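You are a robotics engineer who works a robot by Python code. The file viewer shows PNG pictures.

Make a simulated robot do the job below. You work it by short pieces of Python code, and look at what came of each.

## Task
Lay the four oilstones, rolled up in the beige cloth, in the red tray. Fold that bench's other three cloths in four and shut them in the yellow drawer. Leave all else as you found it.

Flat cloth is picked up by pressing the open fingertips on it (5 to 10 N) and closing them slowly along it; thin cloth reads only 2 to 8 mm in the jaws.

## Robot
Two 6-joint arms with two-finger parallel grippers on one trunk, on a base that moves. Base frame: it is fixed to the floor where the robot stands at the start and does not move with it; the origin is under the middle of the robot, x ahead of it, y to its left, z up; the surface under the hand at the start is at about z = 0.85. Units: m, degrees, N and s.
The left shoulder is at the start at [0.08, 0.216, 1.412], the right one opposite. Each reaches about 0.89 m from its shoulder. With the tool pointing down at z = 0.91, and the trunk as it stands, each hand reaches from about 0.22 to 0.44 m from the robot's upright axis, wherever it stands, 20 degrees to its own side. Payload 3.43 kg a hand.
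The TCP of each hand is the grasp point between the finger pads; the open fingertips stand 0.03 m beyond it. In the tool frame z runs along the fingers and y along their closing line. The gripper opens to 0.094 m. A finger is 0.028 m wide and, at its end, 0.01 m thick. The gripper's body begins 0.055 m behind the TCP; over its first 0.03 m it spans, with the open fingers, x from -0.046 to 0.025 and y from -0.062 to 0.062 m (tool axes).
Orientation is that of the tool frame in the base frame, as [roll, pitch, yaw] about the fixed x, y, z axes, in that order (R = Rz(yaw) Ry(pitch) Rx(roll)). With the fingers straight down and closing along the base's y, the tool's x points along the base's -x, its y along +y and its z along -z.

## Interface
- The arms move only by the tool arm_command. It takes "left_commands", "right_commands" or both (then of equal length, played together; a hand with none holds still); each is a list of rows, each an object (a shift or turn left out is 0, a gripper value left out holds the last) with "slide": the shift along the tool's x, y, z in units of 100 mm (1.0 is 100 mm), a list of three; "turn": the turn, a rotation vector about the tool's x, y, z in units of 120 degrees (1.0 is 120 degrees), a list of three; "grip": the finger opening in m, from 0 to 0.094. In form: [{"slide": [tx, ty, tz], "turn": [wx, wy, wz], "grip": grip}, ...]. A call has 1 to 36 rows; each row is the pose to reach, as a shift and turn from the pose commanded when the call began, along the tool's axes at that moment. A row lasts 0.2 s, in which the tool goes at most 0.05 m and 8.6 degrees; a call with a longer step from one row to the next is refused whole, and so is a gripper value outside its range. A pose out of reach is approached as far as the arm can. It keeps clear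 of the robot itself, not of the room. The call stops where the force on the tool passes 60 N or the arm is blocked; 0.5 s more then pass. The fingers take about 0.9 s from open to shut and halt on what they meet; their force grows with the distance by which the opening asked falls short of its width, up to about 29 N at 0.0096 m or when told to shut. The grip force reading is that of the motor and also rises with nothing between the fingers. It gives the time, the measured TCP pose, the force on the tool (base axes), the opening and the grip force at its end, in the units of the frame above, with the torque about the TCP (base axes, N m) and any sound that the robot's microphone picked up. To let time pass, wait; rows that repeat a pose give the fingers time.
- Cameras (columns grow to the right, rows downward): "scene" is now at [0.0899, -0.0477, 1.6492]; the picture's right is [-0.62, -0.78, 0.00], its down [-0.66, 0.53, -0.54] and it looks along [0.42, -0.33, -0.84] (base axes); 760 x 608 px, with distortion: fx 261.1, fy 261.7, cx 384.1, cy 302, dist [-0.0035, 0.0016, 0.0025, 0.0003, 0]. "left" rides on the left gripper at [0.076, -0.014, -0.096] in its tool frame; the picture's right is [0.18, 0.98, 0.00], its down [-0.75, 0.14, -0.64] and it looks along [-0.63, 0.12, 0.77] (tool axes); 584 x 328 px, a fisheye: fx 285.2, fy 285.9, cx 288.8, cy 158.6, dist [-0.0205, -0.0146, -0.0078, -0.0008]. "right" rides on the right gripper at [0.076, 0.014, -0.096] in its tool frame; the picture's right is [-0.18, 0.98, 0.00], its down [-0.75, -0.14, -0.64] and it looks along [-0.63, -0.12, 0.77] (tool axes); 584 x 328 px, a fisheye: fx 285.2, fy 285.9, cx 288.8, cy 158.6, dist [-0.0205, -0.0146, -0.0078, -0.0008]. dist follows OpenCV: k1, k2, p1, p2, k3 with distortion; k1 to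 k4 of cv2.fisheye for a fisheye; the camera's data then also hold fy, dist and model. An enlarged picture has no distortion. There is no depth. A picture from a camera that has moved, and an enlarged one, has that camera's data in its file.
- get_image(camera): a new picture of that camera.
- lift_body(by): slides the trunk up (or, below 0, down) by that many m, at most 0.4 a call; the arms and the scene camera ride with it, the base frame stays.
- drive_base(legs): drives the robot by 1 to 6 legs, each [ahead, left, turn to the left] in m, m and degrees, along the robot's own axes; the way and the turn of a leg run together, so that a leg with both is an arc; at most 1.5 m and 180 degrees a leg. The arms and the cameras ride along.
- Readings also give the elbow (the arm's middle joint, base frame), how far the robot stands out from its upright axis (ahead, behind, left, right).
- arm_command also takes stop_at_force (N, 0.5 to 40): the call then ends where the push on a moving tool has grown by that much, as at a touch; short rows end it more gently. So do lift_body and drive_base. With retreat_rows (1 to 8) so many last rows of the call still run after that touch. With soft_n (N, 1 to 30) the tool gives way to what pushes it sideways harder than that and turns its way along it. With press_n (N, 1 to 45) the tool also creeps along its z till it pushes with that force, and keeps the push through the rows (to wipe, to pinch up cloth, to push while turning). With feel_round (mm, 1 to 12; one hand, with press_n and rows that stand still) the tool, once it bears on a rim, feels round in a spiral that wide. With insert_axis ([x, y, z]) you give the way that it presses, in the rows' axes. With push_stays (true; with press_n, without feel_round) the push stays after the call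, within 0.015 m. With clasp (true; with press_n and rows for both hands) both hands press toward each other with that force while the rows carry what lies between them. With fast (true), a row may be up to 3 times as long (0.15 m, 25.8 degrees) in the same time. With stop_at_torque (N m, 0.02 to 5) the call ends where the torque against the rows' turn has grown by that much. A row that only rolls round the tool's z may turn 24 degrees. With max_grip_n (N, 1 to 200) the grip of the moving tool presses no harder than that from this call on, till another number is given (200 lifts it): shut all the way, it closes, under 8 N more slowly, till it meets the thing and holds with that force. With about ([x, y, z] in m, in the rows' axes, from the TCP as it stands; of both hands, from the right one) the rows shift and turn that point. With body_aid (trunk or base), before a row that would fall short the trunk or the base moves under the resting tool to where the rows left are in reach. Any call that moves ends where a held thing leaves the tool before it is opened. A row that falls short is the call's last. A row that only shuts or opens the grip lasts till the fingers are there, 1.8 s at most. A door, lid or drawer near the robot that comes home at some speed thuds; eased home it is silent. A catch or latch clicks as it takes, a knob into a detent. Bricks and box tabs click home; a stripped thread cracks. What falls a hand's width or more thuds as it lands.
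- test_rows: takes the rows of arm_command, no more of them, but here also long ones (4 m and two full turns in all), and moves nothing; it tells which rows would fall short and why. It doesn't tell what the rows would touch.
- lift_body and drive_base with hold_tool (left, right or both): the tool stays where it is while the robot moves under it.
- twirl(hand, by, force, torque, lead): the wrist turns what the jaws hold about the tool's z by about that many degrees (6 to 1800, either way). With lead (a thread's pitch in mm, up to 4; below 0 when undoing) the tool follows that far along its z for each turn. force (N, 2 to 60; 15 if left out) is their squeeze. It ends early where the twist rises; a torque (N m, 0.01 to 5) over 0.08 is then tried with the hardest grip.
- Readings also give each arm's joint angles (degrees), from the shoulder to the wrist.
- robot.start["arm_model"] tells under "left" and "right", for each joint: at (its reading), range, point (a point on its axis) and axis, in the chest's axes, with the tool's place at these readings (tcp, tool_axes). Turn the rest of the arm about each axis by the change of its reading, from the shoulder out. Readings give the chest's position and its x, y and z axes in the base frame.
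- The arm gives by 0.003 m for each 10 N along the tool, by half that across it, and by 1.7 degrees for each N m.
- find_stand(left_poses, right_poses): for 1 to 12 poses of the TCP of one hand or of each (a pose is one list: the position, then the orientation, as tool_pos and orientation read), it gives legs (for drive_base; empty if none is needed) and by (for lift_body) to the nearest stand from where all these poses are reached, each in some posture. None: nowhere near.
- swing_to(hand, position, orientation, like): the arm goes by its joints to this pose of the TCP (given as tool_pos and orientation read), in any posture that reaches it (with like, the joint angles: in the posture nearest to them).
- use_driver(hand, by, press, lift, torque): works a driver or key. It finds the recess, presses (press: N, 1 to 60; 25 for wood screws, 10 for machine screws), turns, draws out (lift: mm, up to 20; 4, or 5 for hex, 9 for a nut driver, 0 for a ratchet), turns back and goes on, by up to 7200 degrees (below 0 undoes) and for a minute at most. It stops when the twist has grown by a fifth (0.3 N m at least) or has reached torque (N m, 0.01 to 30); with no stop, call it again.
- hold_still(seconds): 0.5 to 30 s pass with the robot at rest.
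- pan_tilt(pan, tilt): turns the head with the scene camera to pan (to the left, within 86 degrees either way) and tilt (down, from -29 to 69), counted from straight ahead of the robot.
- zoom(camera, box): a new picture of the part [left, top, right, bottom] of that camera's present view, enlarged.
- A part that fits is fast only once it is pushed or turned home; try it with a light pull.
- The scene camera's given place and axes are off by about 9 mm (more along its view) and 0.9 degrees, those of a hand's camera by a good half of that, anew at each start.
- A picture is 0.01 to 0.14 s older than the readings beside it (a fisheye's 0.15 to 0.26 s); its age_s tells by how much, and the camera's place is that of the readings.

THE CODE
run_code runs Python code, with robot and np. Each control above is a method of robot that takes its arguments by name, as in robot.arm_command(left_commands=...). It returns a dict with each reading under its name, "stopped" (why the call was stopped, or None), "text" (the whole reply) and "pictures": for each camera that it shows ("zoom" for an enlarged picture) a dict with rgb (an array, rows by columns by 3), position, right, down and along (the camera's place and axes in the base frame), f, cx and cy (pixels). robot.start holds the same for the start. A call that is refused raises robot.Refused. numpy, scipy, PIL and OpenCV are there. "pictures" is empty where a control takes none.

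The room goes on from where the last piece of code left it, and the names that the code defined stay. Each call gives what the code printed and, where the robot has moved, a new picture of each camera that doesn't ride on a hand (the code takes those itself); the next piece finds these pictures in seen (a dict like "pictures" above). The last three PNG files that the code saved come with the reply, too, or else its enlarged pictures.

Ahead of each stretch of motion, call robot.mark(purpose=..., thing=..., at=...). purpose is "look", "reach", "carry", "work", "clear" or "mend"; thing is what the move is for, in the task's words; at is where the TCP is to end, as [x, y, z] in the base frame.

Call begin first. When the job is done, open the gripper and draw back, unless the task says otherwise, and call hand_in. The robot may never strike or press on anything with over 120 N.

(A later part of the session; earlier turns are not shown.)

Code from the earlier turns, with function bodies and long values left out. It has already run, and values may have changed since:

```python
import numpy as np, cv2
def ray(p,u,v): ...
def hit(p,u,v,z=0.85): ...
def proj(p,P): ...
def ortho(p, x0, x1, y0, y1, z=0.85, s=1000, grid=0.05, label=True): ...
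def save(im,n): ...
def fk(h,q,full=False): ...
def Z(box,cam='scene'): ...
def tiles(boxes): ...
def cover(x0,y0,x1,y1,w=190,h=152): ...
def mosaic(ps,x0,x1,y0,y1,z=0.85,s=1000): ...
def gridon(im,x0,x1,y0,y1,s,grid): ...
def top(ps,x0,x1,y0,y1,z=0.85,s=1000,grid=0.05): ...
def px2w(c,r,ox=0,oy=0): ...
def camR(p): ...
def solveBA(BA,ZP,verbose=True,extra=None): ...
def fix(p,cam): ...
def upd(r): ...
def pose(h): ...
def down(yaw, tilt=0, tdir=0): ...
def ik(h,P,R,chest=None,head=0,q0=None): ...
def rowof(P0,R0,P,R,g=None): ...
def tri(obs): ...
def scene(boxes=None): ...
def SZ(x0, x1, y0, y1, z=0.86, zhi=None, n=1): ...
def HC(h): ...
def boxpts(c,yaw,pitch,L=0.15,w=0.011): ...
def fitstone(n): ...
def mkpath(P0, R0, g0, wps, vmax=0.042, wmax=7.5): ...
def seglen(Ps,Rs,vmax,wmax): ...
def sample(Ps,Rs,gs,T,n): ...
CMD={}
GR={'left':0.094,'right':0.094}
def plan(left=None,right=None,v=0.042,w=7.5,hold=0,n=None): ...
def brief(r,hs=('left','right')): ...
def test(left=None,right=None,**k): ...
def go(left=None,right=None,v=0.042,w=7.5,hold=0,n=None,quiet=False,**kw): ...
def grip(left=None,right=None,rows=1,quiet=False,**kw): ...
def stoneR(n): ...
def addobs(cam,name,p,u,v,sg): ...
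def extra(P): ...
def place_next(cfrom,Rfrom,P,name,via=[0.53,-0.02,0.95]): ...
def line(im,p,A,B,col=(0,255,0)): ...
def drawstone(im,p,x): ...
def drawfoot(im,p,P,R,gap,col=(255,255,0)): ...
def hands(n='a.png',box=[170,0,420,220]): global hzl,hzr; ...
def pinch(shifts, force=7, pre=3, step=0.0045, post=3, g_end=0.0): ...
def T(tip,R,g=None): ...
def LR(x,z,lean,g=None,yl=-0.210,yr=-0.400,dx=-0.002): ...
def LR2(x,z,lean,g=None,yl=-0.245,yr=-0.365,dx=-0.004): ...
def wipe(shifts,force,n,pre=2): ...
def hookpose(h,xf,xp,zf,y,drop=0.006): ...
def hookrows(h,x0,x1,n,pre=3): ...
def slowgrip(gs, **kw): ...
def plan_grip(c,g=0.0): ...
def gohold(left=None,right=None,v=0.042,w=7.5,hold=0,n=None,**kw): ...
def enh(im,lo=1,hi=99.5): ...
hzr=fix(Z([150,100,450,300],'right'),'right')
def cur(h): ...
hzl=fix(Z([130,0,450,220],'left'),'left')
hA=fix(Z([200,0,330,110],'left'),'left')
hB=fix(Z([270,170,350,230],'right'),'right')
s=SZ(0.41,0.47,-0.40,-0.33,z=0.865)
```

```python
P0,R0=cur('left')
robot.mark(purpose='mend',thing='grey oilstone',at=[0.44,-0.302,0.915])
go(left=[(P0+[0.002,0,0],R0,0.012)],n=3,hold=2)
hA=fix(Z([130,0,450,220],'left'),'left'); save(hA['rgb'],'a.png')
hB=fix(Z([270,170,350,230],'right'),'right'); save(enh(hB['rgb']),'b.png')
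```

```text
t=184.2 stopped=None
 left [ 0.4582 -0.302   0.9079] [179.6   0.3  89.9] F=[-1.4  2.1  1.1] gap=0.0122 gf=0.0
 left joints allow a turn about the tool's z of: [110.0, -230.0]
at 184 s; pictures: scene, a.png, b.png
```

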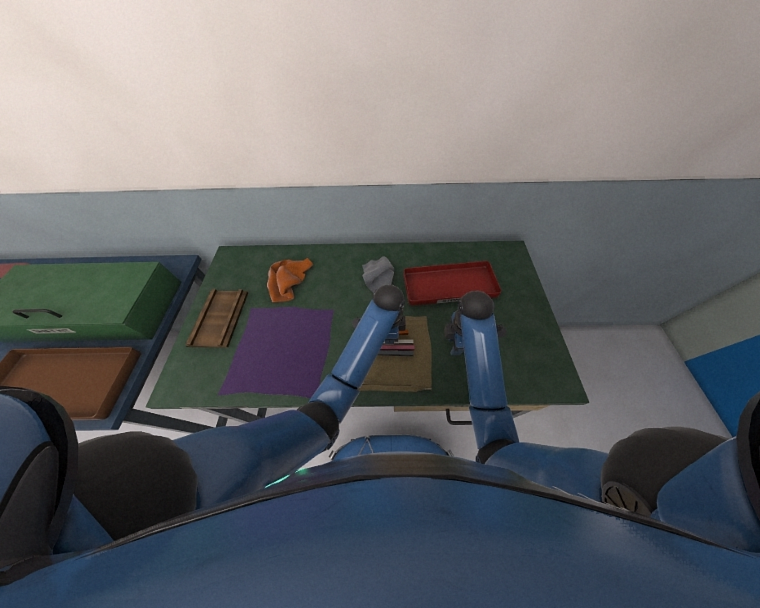

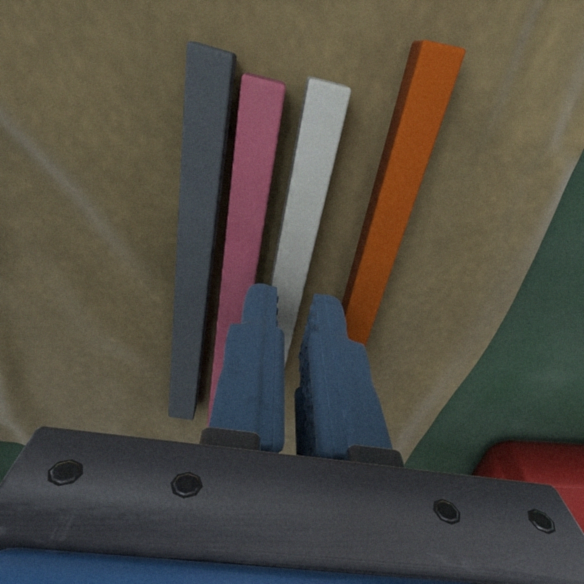

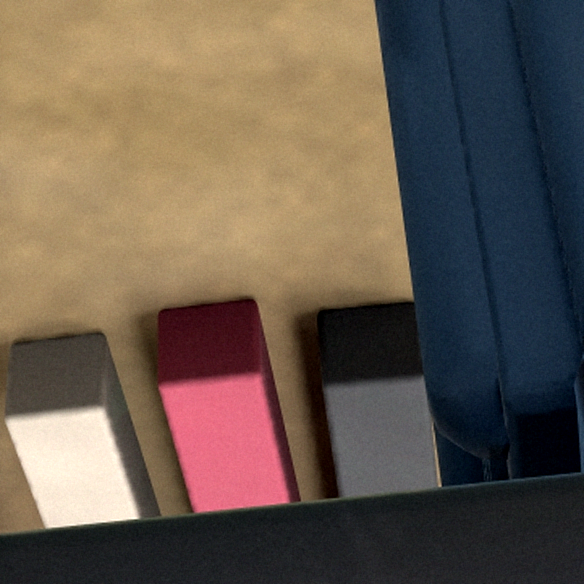

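```python
save(top(hA,0.39,0.52,-0.40,-0.19,z=0.862,s=4000,grid=0.01),'b.png')
# near finger (inner face at x-g/2) over the white stone
g=0.05; P=np.array([0.4585+g/2,-0.298,0.8965])
go(left=[(P+[-0.004,0,0.006],down(90),g),(P,down(90),g)],n=4,hold=1)
wipe({'left':[0.009,0,0]},2.5,3)
hA=fix(Z([130,0,450,220],'left'),'left'); save(top(hA,0.39,0.52,-0.40,-0.19,z=0.862,s=4000,grid=0.01),'c.png')
```

```text
t=185.3 stopped=None
 left [ 0.4834 -0.2977  0.8972] [179.6   0.3  89.9] F=[-1.   2.6 -1.4] gap=0.0502 gf=0.0
 left joints allow a turn about the tool's z of: [110.0, -230.0]
t=186.8 stopped=None
 left [ 0.4918 -0.2978  0.8937] [179.9   0.2  89.9] F=[-3.5  3.9  2.7] gap=0.0502 gf=0.9
 left joints allow a turn about the tool's z of: [110.0, -230.0]
at 187 s; pictures: scene, b.png, c.png
```

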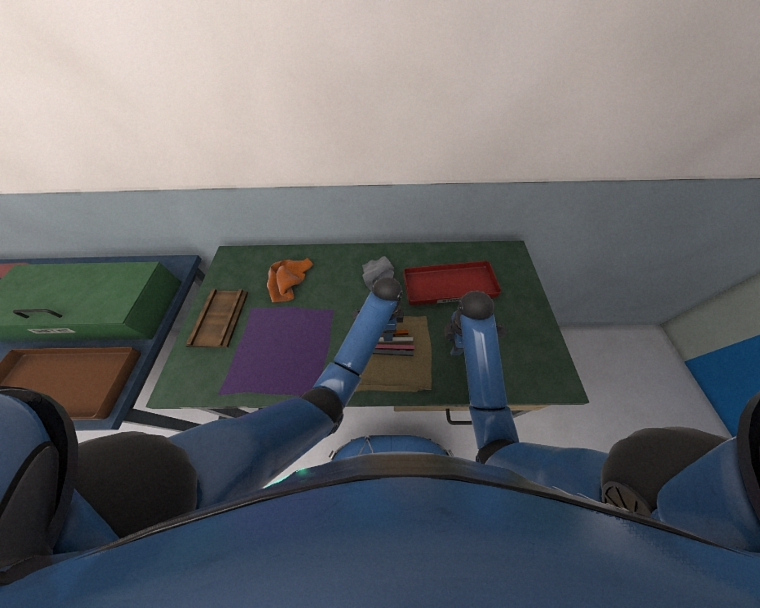

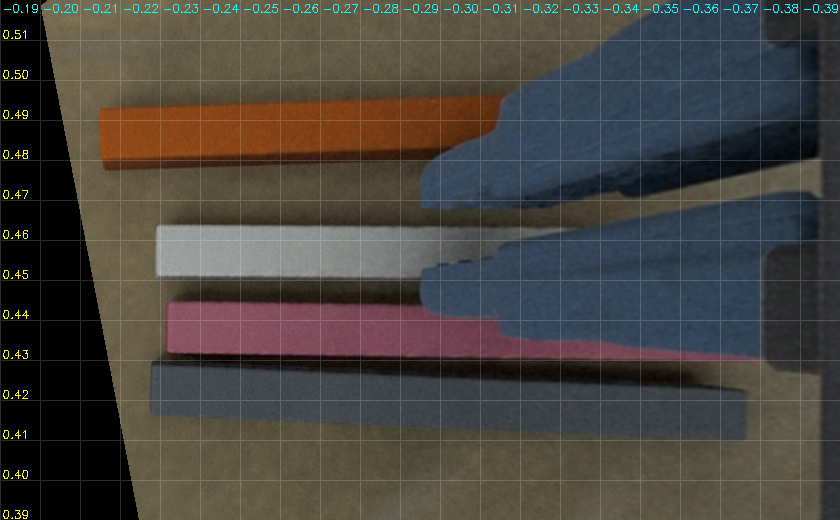

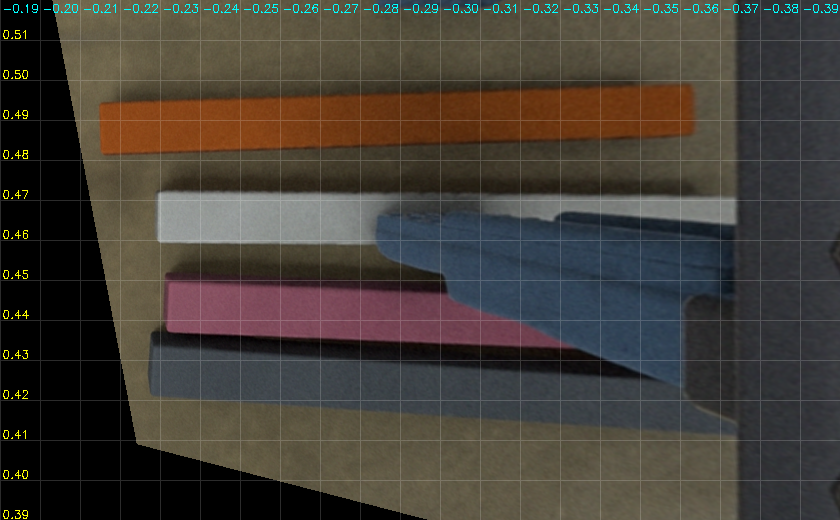

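```python
P0,R0=cur('left')
go(left=[(P0+[0,0,0.005],down(89.5),0.046),([0.481,-0.302,0.898],down(89.5),0.046)],n=3,hold=1)
go(left=[([0.481,-0.302,0.885],down(89.5))],v=0.008,hold=1)
if pose('left')[0][2]<0.888:
    slowgrip({'left':[0.039,0.032,0.025,0.016]},max_grip_n=14)
hA=fix(Z([130,0,450,220],'left'),'left'); save(hA['rgb'],'a.png'); save(top(hA,0.39,0.52,-0.40,-0.19,z=0.862,s=4000,grid=0.01),'c.png')
```

```text
t=187.6 stopped=None
 left [ 0.4817 -0.3015  0.8965] [179.8   0.2  89.9] F=[-1.4  2.2  0.1] gap=0.0464 gf=0.1
 left joints allow a turn about the tool's z of: [110.0, -230.0]
t=188.8 stopped=None
 left [ 0.481  -0.3027  0.8851] [179.8  -0.3  89.4] F=[-2.   1.2 -1.4] gap=0.0464 gf=0.0
 left joints allow a turn about the tool's z of: [110.0, -230.0]
t=195.2 stopped=None
 left [ 0.4807 -0.3028  0.8851] [179.8  -0.3  89.4] F=[-1.   1.4 -0.7] gap=0.0251 gf=13.4
 left joints allow a turn about the tool's z of: [110.0, -230.0]
at 196 s; pictures: scene, a.png, c.png
```

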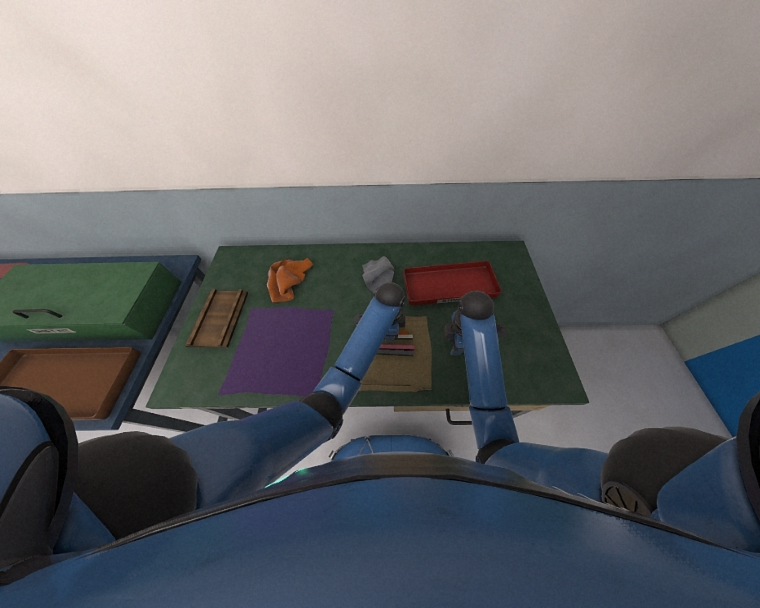

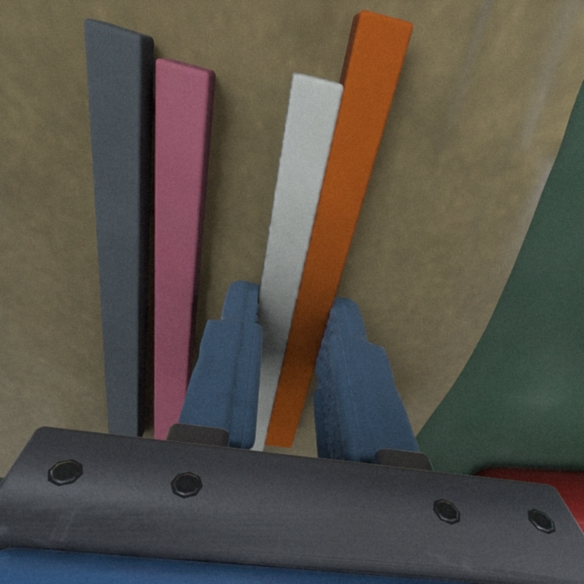

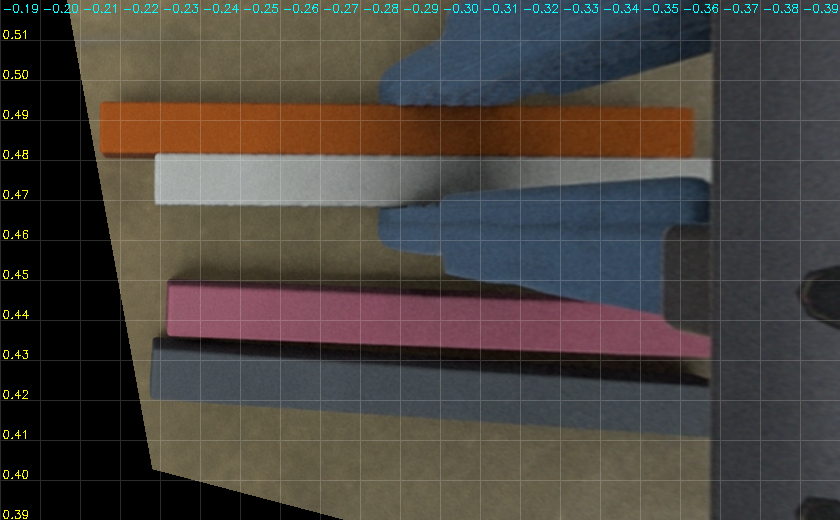

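```python
P0,R0=cur('left'); Rs=down(87)
robot.mark(purpose='carry',thing='oilstones',at=[0.43,-0.307,0.898])
go(left=[(P0+[-0.003,0,0.018],R0),([0.433,-0.307,0.906],Rs),([0.4298,-0.307,0.8975],Rs)],v=0.015,hold=1)
hA=fix(Z([130,0,450,220],'left'),'left'); save(hA['rgb'],'a.png')
hB=fix(Z([270,170,350,230],'right'),'right'); save(enh(hB['rgb']),'b.png')
```

```text
t=197.8 stopped=None
 left [ 0.4299 -0.3073  0.898 ] [179.8  -0.3  87.1] F=[-0.4  1.7  4.1] gap=0.0251 gf=13.7
 left joints allow a turn about the tool's z of: [110.0, -230.0]
at 199 s; pictures: scene, a.png, b.png
```

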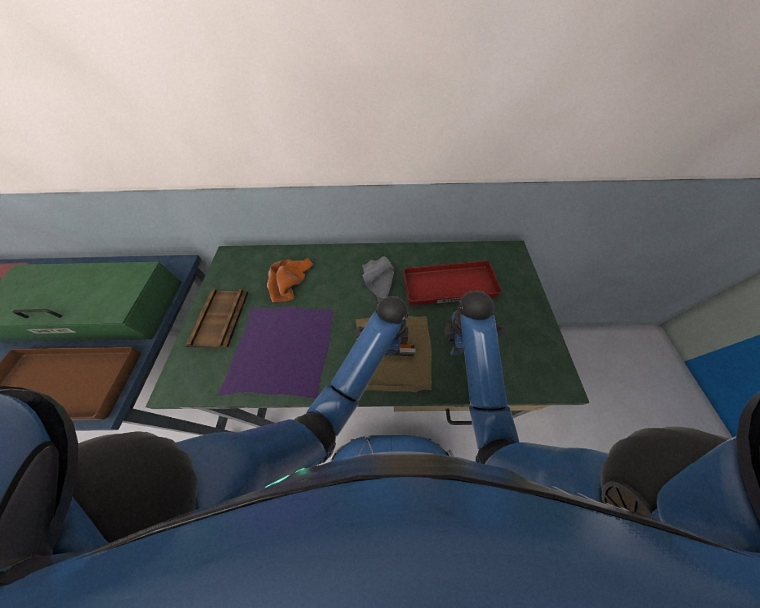

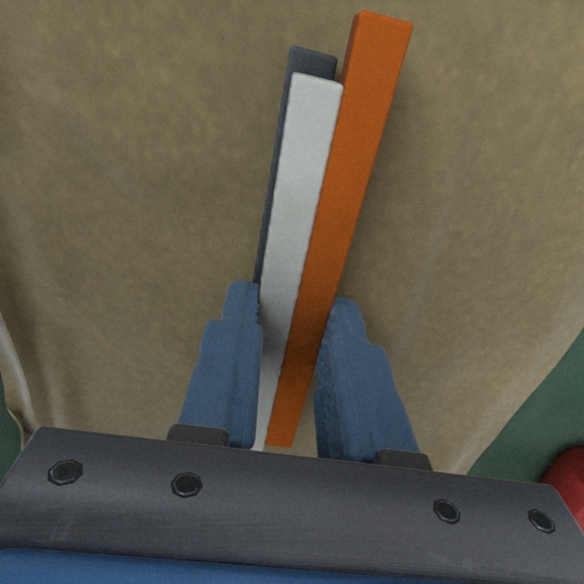

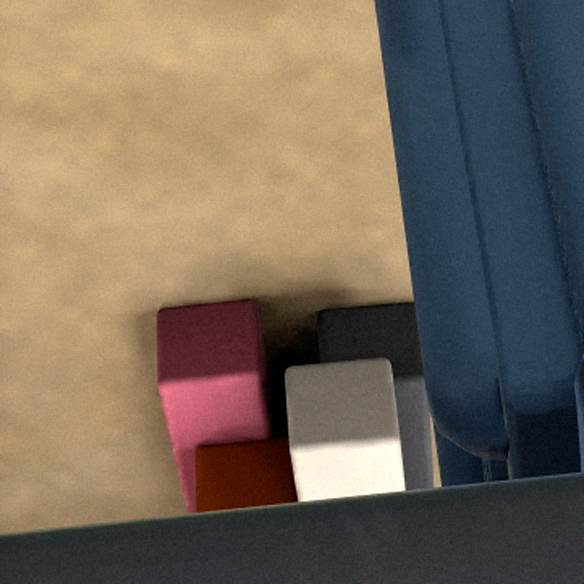

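```python
P0,R0=cur('left')
grip(left=0.046,quiet=True)
go(left=[([0.4298,-0.305,0.8842],Rs)],v=0.008,quiet=True)
r=upd(robot.arm_command(left_commands=[{'grip':0.0}],max_grip_n=14)); GR['left']=0; brief(r,['left'])
hA=fix(Z([130,0,450,220],'left'),'left'); save(hA['rgb'],'a.png')
hB=fix(Z([270,170,350,230],'right'),'right'); save(enh(hB['rgb']),'b.png')
```

```text
t=208.0 stopped=None
 left [ 0.4299 -0.3058  0.8844] [179.8  -0.3  86.6] F=[0.5 1.5 0.9] gap=0.0255 gf=12.6
 left joints allow a turn about the tool's z of: [110.0, -230.0]
at 209 s; pictures: scene, a.png, b.png
```

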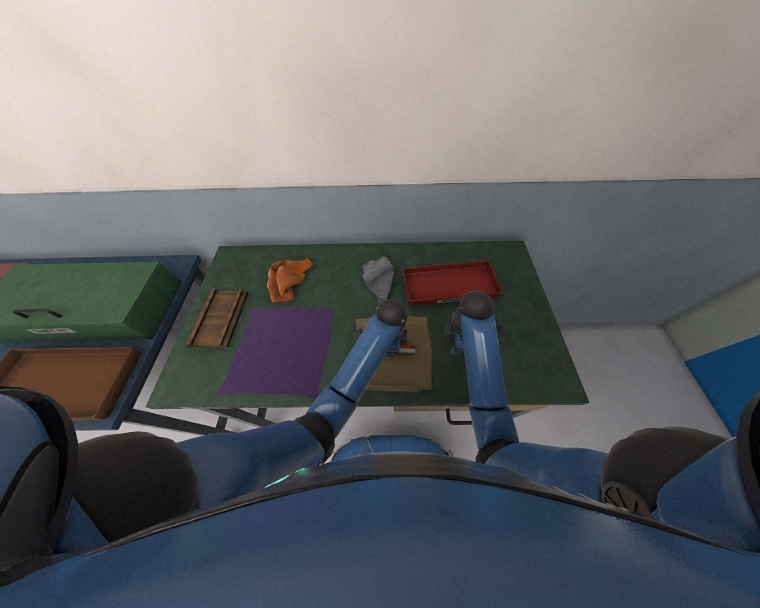

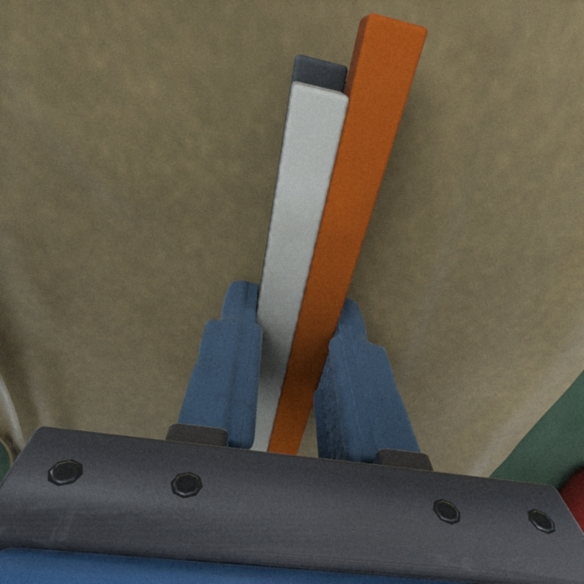

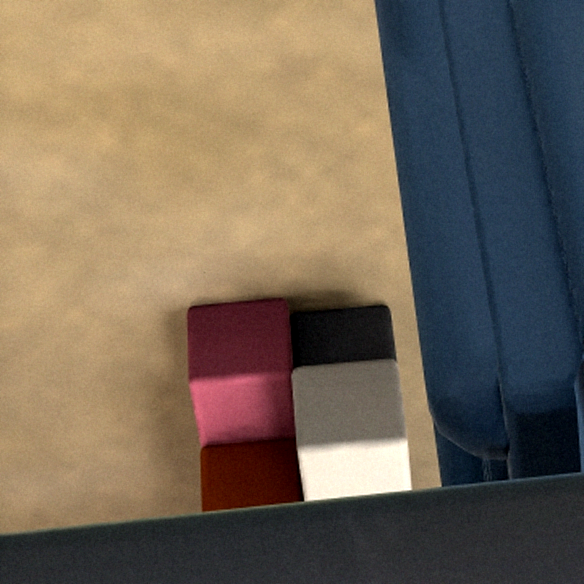

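```python
P0,R0=cur('left'); Rs=down(90.3)
go(left=[(P0+[0.003,0,0.004],R0),([0.445,-0.309,0.8884],Rs),([0.449,-0.310,0.8842],Rs)],n=5,hold=1)
r=upd(robot.arm_command(left_commands=[{'grip':0.040}],max_grip_n=200)); GR['left']=0.04
robot.mark(purpose='reach',thing='beige cloth',at=[0.525,-0.222,0.882])
P0,R0=cur('left')
go(left=[(P0+[0,0,0.036],R0),([0.49,-0.26,0.925],down(92),0.034),([0.524,-0.222,0.91],down(94),0.032)],
   right=[([0.45,-0.49,0.93],down(-91),0.032),([0.50,-0.43,0.92],down(-90),0.032),([0.530,-0.398,0.91],down(-89),0.032)],v=0.03,hold=1)
hands(box=[130,0,450,220])
s=SZ(0.26,0.6,-0.47,-0.14); save(top(s,0.26,0.58,-0.47,-0.14,z=0.852,s=2500,grid=0.02),'c.png')
save(enh(np.hstack([top(hzl,0.44,0.58,-0.28,-0.16,z=0.8505,s=4500,grid=0.01),top(hzr,0.44,0.58,-0.46,-0.34,z=0.8505,s=4500,grid=0.01)])),'b.png')
```

```text
t=212.6 stopped=None
 left [ 0.4489 -0.3104  0.8844] [-179.9   -0.3   90.1] F=[-0.9  1.7  0.3] gap=0.0255 gf=12.3
 left joints allow a turn about the tool's z of: [110.0, -230.0]
t=215.3 stopped=None
 left [ 0.5241 -0.2223  0.9107] [179.9  -0.1  93.6] F=[-0.7  1.5 -0.1] gap=0.0334 gf=0.0
 right [ 0.5302 -0.3977  0.9095] [179.9   0.2 -89.2] F=[ 0.7  1.3 -0.5] gap=0.0323 gf=0.0
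 left joints allow a turn about the tool's z of: [100.0, -240.0]
 right joints allow a turn about the tool's z of: [240.0, -90.0]
at 215 s; pictures: scene, a.png, c.png, b.png
```

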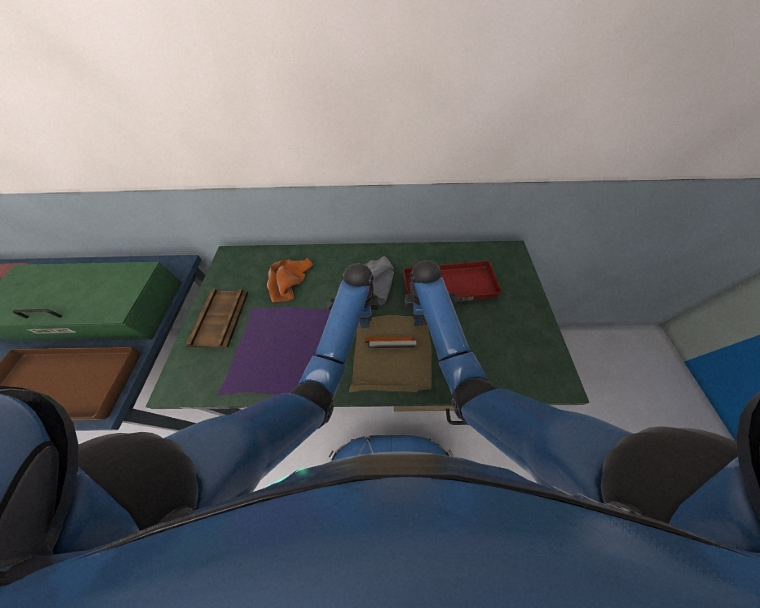

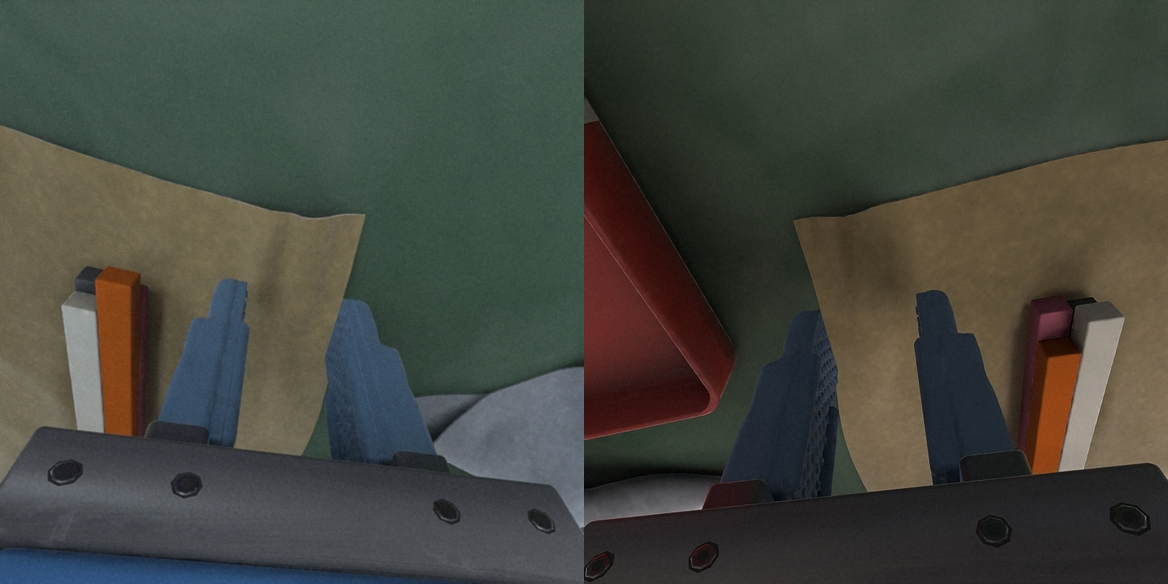

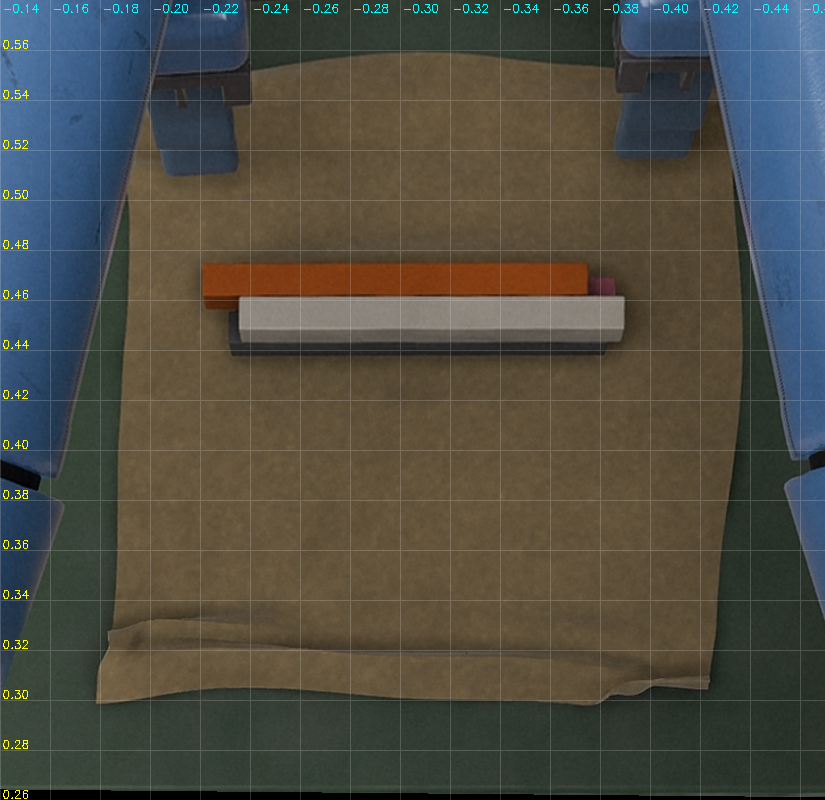

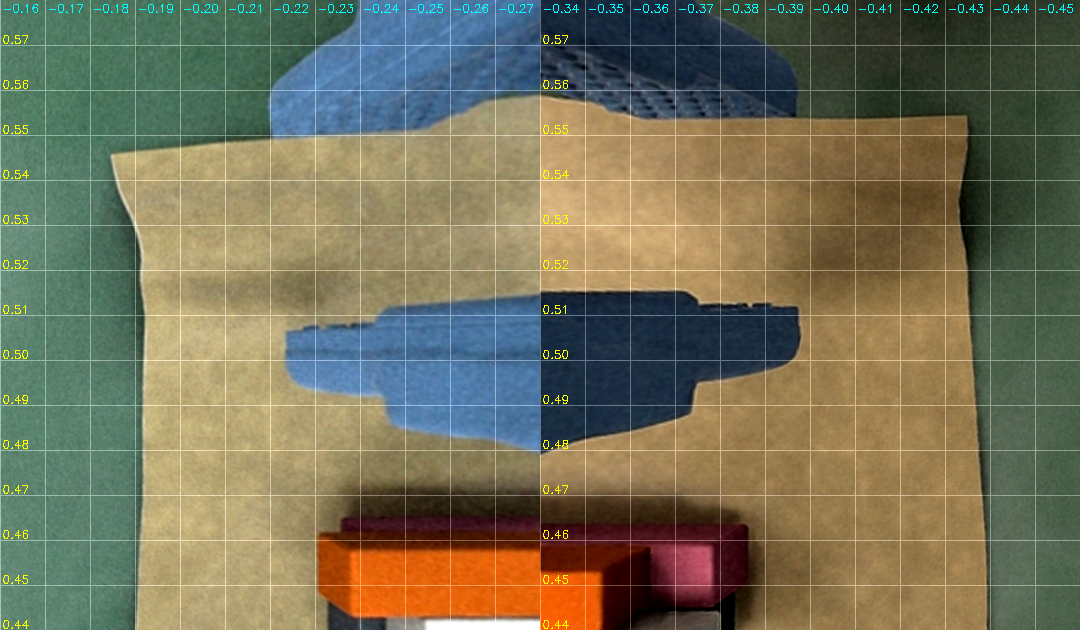

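```python
robot.mark(purpose='work',thing='beige cloth',at=[0.514,-0.206,0.881])
go(left=[([0.5275,-0.206,0.8845],down(92),0.030)],right=[([0.5325,-0.408,0.8845],down(-90),0.030)],v=0.02,quiet=True)
pinch({'left':[-0.013,0,0],'right':[-0.013,0,0]},force=6,pre=2,step=0.005)
hands(box=[130,0,450,220])
s=SZ(0.38,0.6,-0.47,-0.14); save(s['rgb'],'b.png')
```

```text
t=223.8 stopped=None
 left [ 0.5156 -0.207   0.8814] [179.6  -0.2  91.8] F=[0.8 2.4 5.8] gap=0.0072 gf=5.4
 right [ 0.5204 -0.4076  0.8814] [-179.9    0.1  -90.3] F=[1.5 1.3 6.7] gap=0.0080 gf=9.6
 left joints allow a turn about the tool's z of: [100.0, -240.0]
 right joints allow a turn about the tool's z of: [240.0, -90.0]
at 224 s; pictures: scene, a.png, b.png
```

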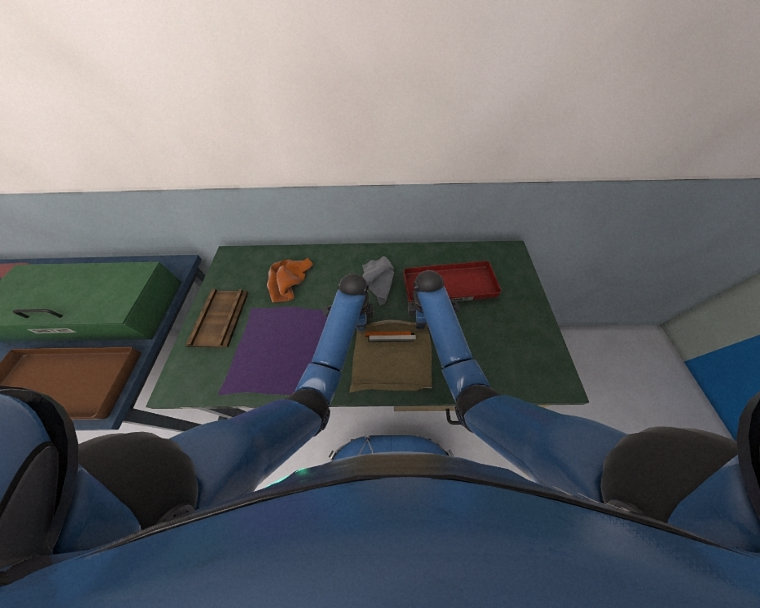

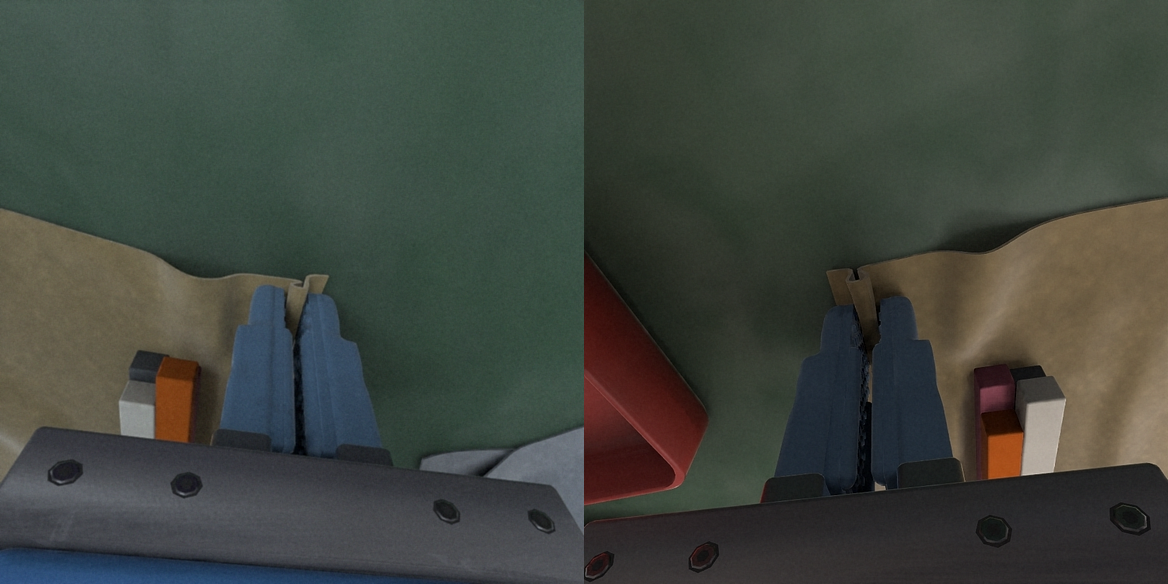

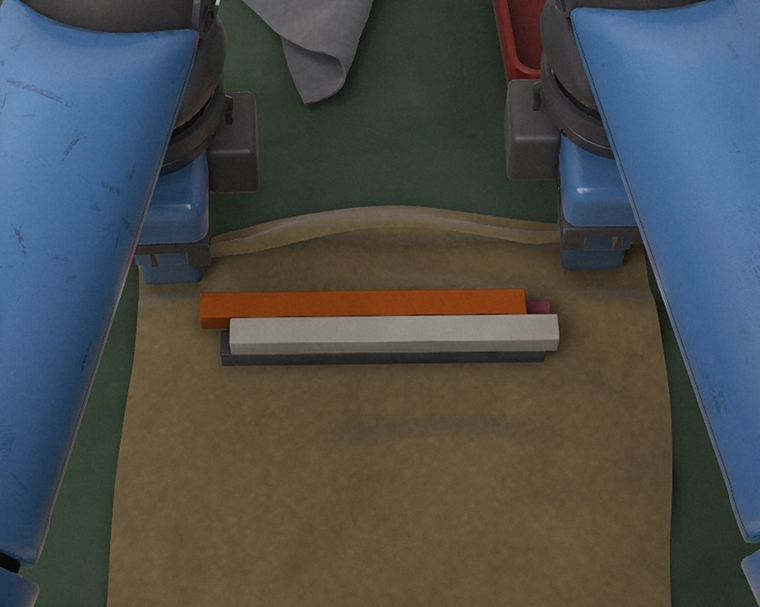

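```python
for nm,u,v,z in [('or far L',201,294,0.8763),('or far R',524,289,0.8763),('wh near L',230,345,0.8763),('wh near R',558,339,0.8763),('grey bottom L',222,365,0.8511),('grey bottom R',544,361,0.8511)]: print(nm,hit(s,u,v,z))
save(enh(np.hstack([top(hzl,0.42,0.56,-0.28,-0.16,z=0.874,s=4500,grid=0.01),top(hzr,0.42,0.56,-0.46,-0.34,z=0.874,s=4500,grid=0.01)])),'b.png')
s2=SZ(0.26,0.6,-0.47,-0.14); save(top(s2,0.26,0.58,-0.47,-0.14,z=0.852,s=2500,grid=0.02),'c.png')
```

```text
or far L [ 0.4824 -0.2233  0.8763]
or far R [ 0.4827 -0.3719  0.8763]
wh near L [ 0.4567 -0.2373  0.8763]
wh near R [ 0.4575 -0.3857  0.8763]
grey bottom L [ 0.458  -0.2318  0.8511]
grey bottom R [ 0.4579 -0.3814  0.8511]
at 224 s; pictures: b.png, c.png
```

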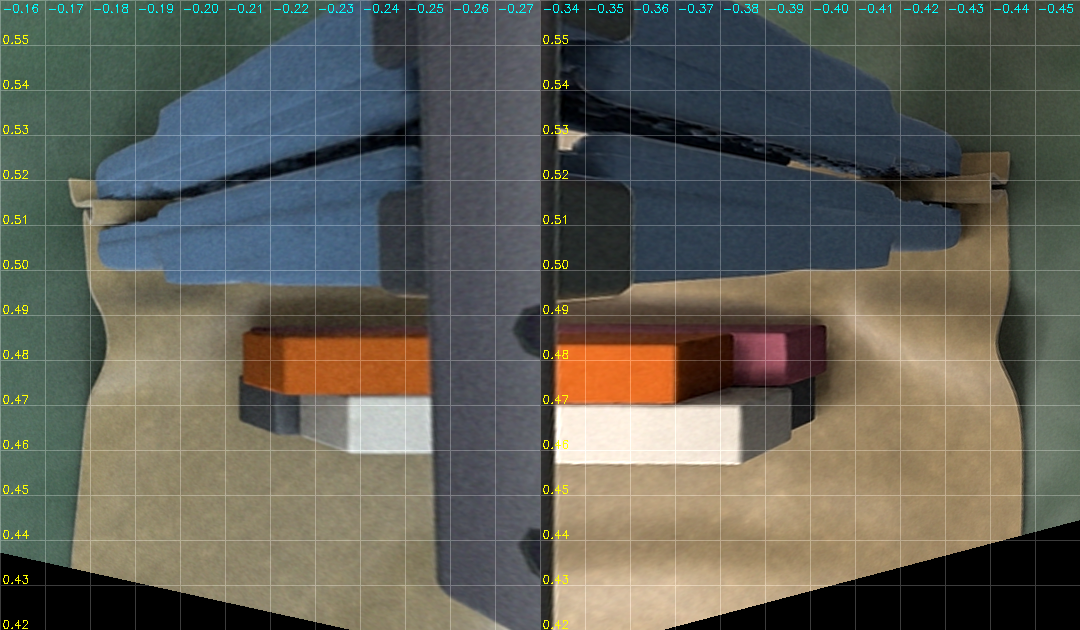

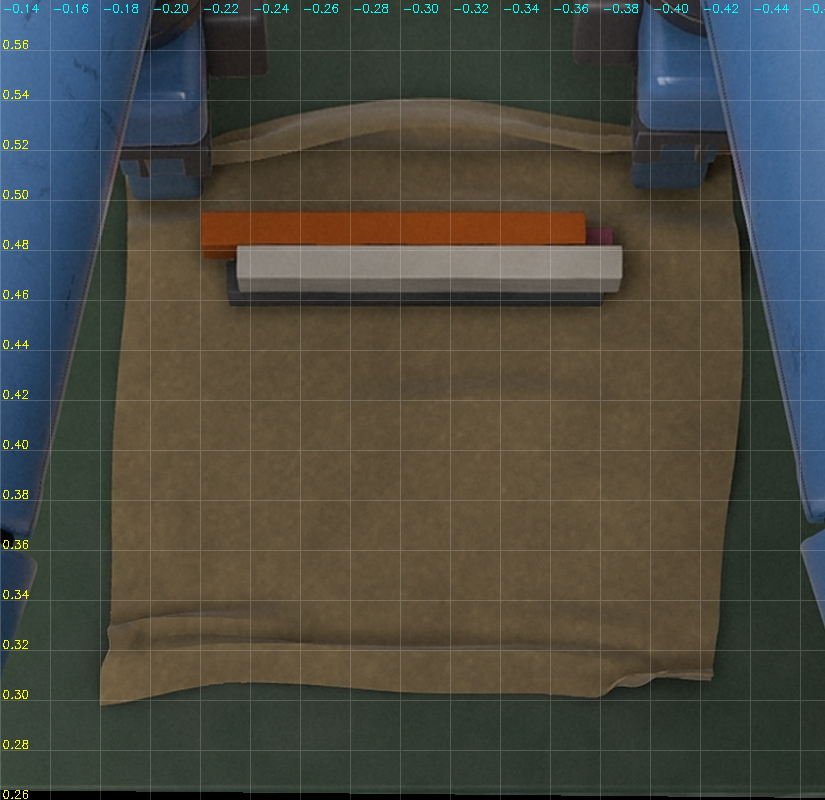

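```python
a0=SZ(0.40,0.56,-0.42,-0.20,z=0.865)
r=upd(robot.hold_still(seconds=3)); brief(r)
a1=SZ(0.40,0.56,-0.42,-0.20,z=0.865)
save(np.vstack([top(a,0.41,0.53,-0.41,-0.20,z=0.8763,s=4000,grid=0.01) for a in (a0,a1)]),'a.png')
```

```text
t=226.9 stopped=None
 left [ 0.5156 -0.207   0.8814] [179.6  -0.2  91.8] F=[0.8 2.4 5.7] gap=0.0072 gf=6.3
 right [ 0.5204 -0.4076  0.8814] [-179.9    0.1  -90.3] F=[1.2 1.4 6.8] gap=0.0080 gf=9.7
at 227 s; pictures: scene, a.png
```

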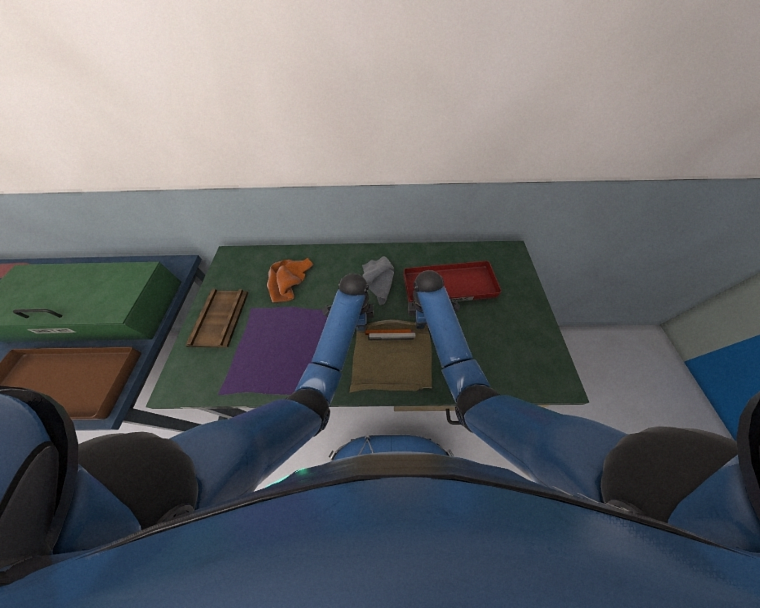

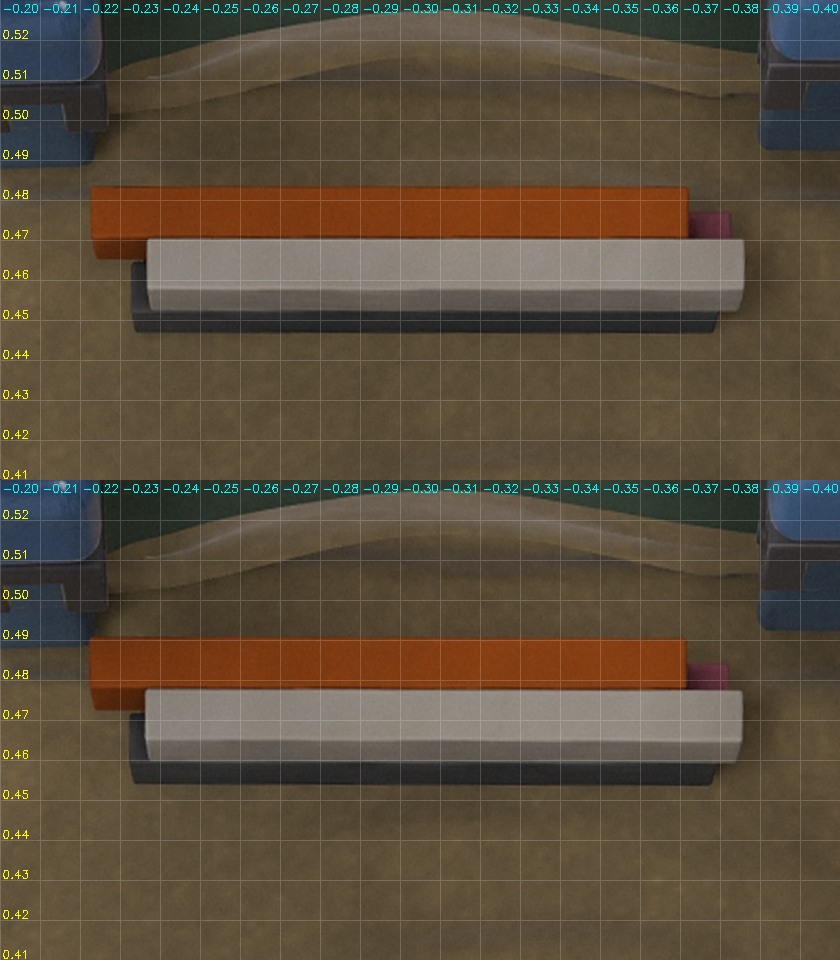

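```python
A=[mosaic([a],0.40,0.55,-0.42,-0.20,z=0.851,s=3000).astype(np.float32).mean(2) for a in (a0,a1)]
def hp(f): return cv2.GaussianBlur(f,(0,0),1.5)-cv2.GaussianBlur(f,(0,0),10)
H0,H1=hp(A[0]),hp(A[1])
for xc in [0.415,0.435,0.515]:
    for yc in [-0.25,-0.30,-0.35]:
        r_=int((0.55-xc)*3000); c_=int((-0.20-yc)*3000)
        t=H0[r_-20:r_+20,c_-50:c_+50]; w=H1[max(0,r_-45):r_+45,c_-75:c_+75]
        m=cv2.matchTemplate(w,t,cv2.TM_CCOEFF_NORMED); _,mx,_,loc=cv2.minMaxLoc(m)
        print(xc,yc,'dx mm',-(loc[1]-(r_-20-max(0,r_-45)))/3,'dy',-(loc[0]-25)/3,round(mx,2))
hands(box=[200,20,330,130],n='b.png')
save(np.hstack([enh(a0['rgb']),enh(a1['rgb'])]),'a.png')
```

```text
0.415 -0.25 dx mm 0.0 dy 0.0 0.87
0.415 -0.3 dx mm 0.0 dy 0.0 0.85
0.415 -0.35 dx mm 0.0 dy 0.3333333333333333 0.87
0.435 -0.25 dx mm 0.0 dy 0.3333333333333333 0.87
0.435 -0.3 dx mm 0.3333333333333333 dy 0.0 0.88
0.435 -0.35 dx mm 0.0 dy 0.3333333333333333 0.82
0.515 -0.25 dx mm 0.0 dy 0.0 0.93
0.515 -0.3 dx mm 0.3333333333333333 dy 0.3333333333333333 0.86
0.515 -0.35 dx mm 0.3333333333333333 dy 0.3333333333333333 0.87
at 227 s; pictures: b.png, a.png
```

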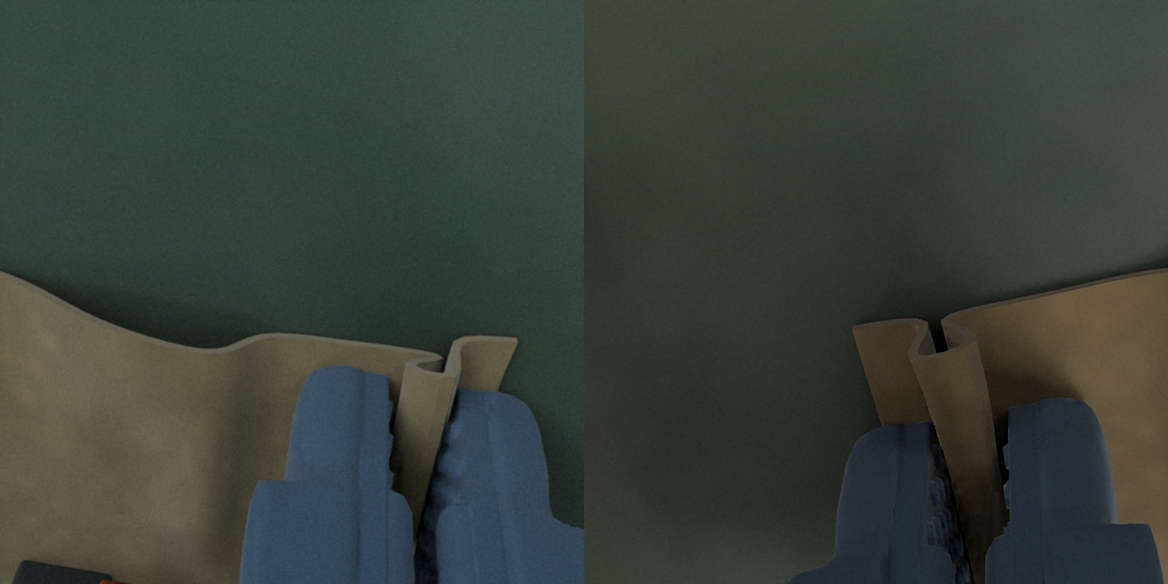

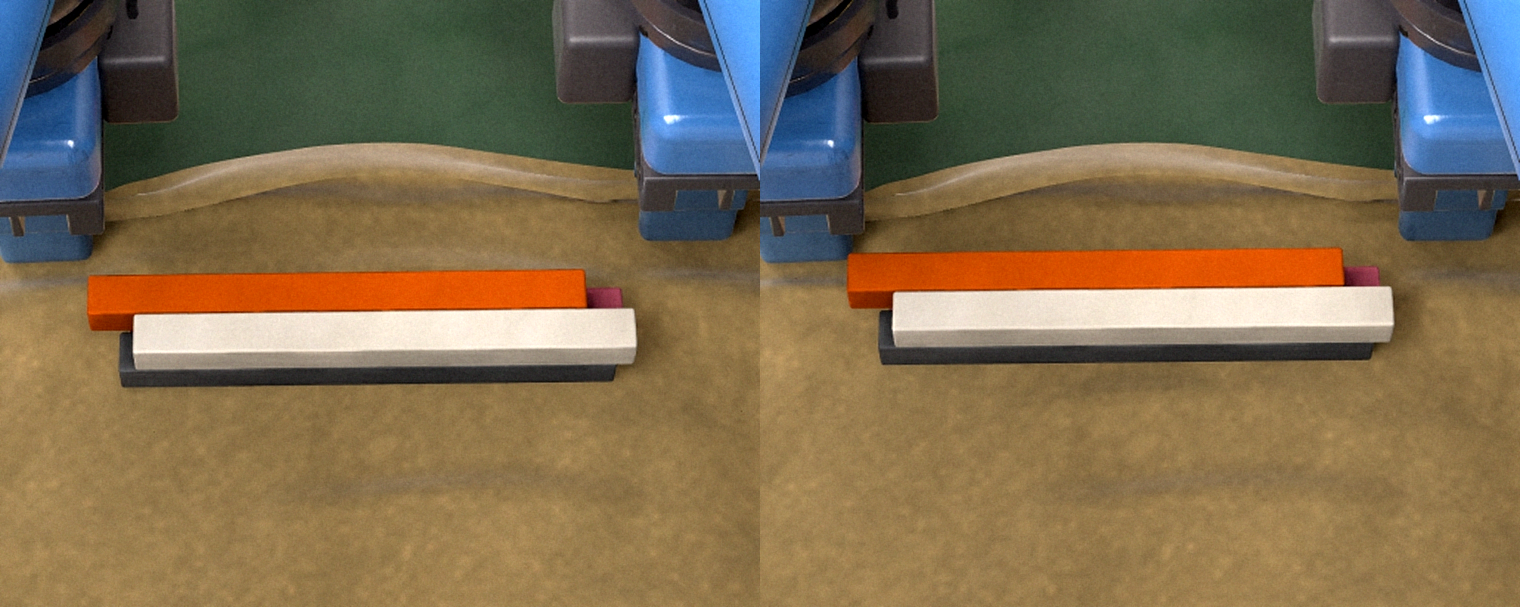

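```python
robot.mark(purpose='mend',thing='oilstones',at=[0.437,-0.300,0.884])
P0,R0=cur('left'); Rs=down(90.3)
wl=[(P0+[0,0,0.004],R0,0.016),(P0+[-0.004,0,0.036],R0,0.03),([0.484,-0.298,0.918],Rs,0.054),([0.4845,-0.299,0.8845],Rs,0.054)]
t=test(left=wl,v=0.035)
if 'short' not in t['text']:
    grip(left=0.016,quiet=True)
    go(left=wl,v=0.035)
    r=upd(robot.arm_command(left_commands=[{'grip':0.020}])); GR['left']=0.02; brief(r,['left'])
    hA=fix(Z([130,0,450,220],'left'),'left'); save(hA['rgb'],'a.png')
```

```text
6 rows: every row is in reach
t=229.6 stopped=None
 left [ 0.4834 -0.2989  0.8815] [-179.5   -0.2   90.4] F=[-0.4  3.4  0.4] gap=0.0543 gf=0.1
 left joints allow a turn about the tool's z of: [110.0, -170.0]
t=230.9 stopped=None
 left [ 0.484  -0.299   0.8814] [-179.8   -0.1   90.5] F=[0.5 3.4 1.7] gap=0.0255 gf=16.9
 left joints allow a turn about the tool's z of: [110.0, -170.0]
at 231 s; pictures: scene, a.png
```

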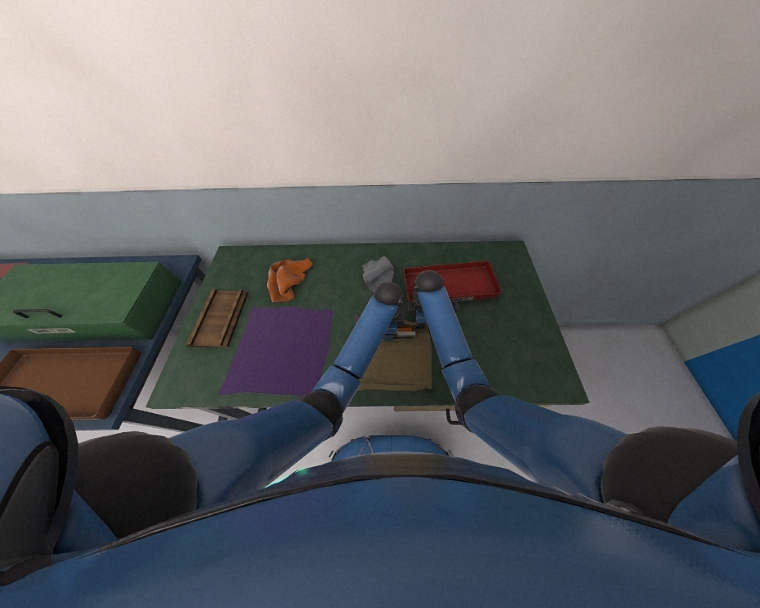

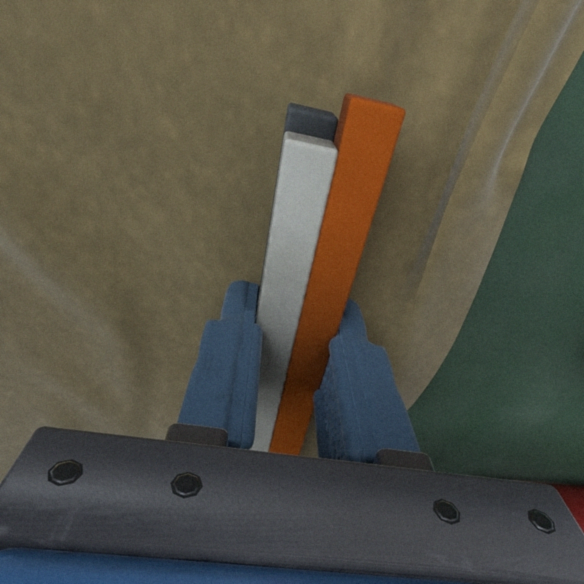

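```python
P0,R0=pose('left'); CMD['left']=(P0,R0)
go(left=[(P0+[-0.004,0,0.006],Rs),([0.441,-0.300,0.8875],Rs),([0.437,-0.300,0.8822],Rs)],v=0.015,hold=3)
grip(left=0.040,quiet=True)
a0=SZ(0.40,0.56,-0.42,-0.20,z=0.865)
P0,R0=cur('left')
go(left=[(P0+[0,0,0.038],R0),([0.485,-0.25,0.925],down(92),0.032),([0.520,-0.206,0.90],down(92),0.030)],v=0.035,hold=1)
a1=SZ(0.40,0.56,-0.42,-0.20,z=0.865)
save(np.vstack([top(a,0.41,0.53,-0.41,-0.20,z=0.8763,s=4000,grid=0.01) for a in (a0,a1)]),'a.png')
hzl=fix(Z([130,0,450,220],'left'),'left'); save(enh(top(hzl,0.40,0.58,-0.28,-0.16,z=0.8505,s=4000,grid=0.01)),'b.png')
```

```text
t=232.6 stopped=None
 left [ 0.4367 -0.2995  0.8816] [-179.7   -0.2   90. ] F=[-0.9  2.6 -1.7] gap=0.0255 gf=17.2
 left joints allow a turn about the tool's z of: [110.0, -230.0]
t=235.2 stopped=None
 left [ 0.5199 -0.2053  0.8991] [-179.8    0.    91.5] F=[-2.7  2.3  0.2] gap=0.0315 gf=0.1
 left joints allow a turn about the tool's z of: [90.0, -240.0]
at 235 s; pictures: scene, a.png, b.png
```

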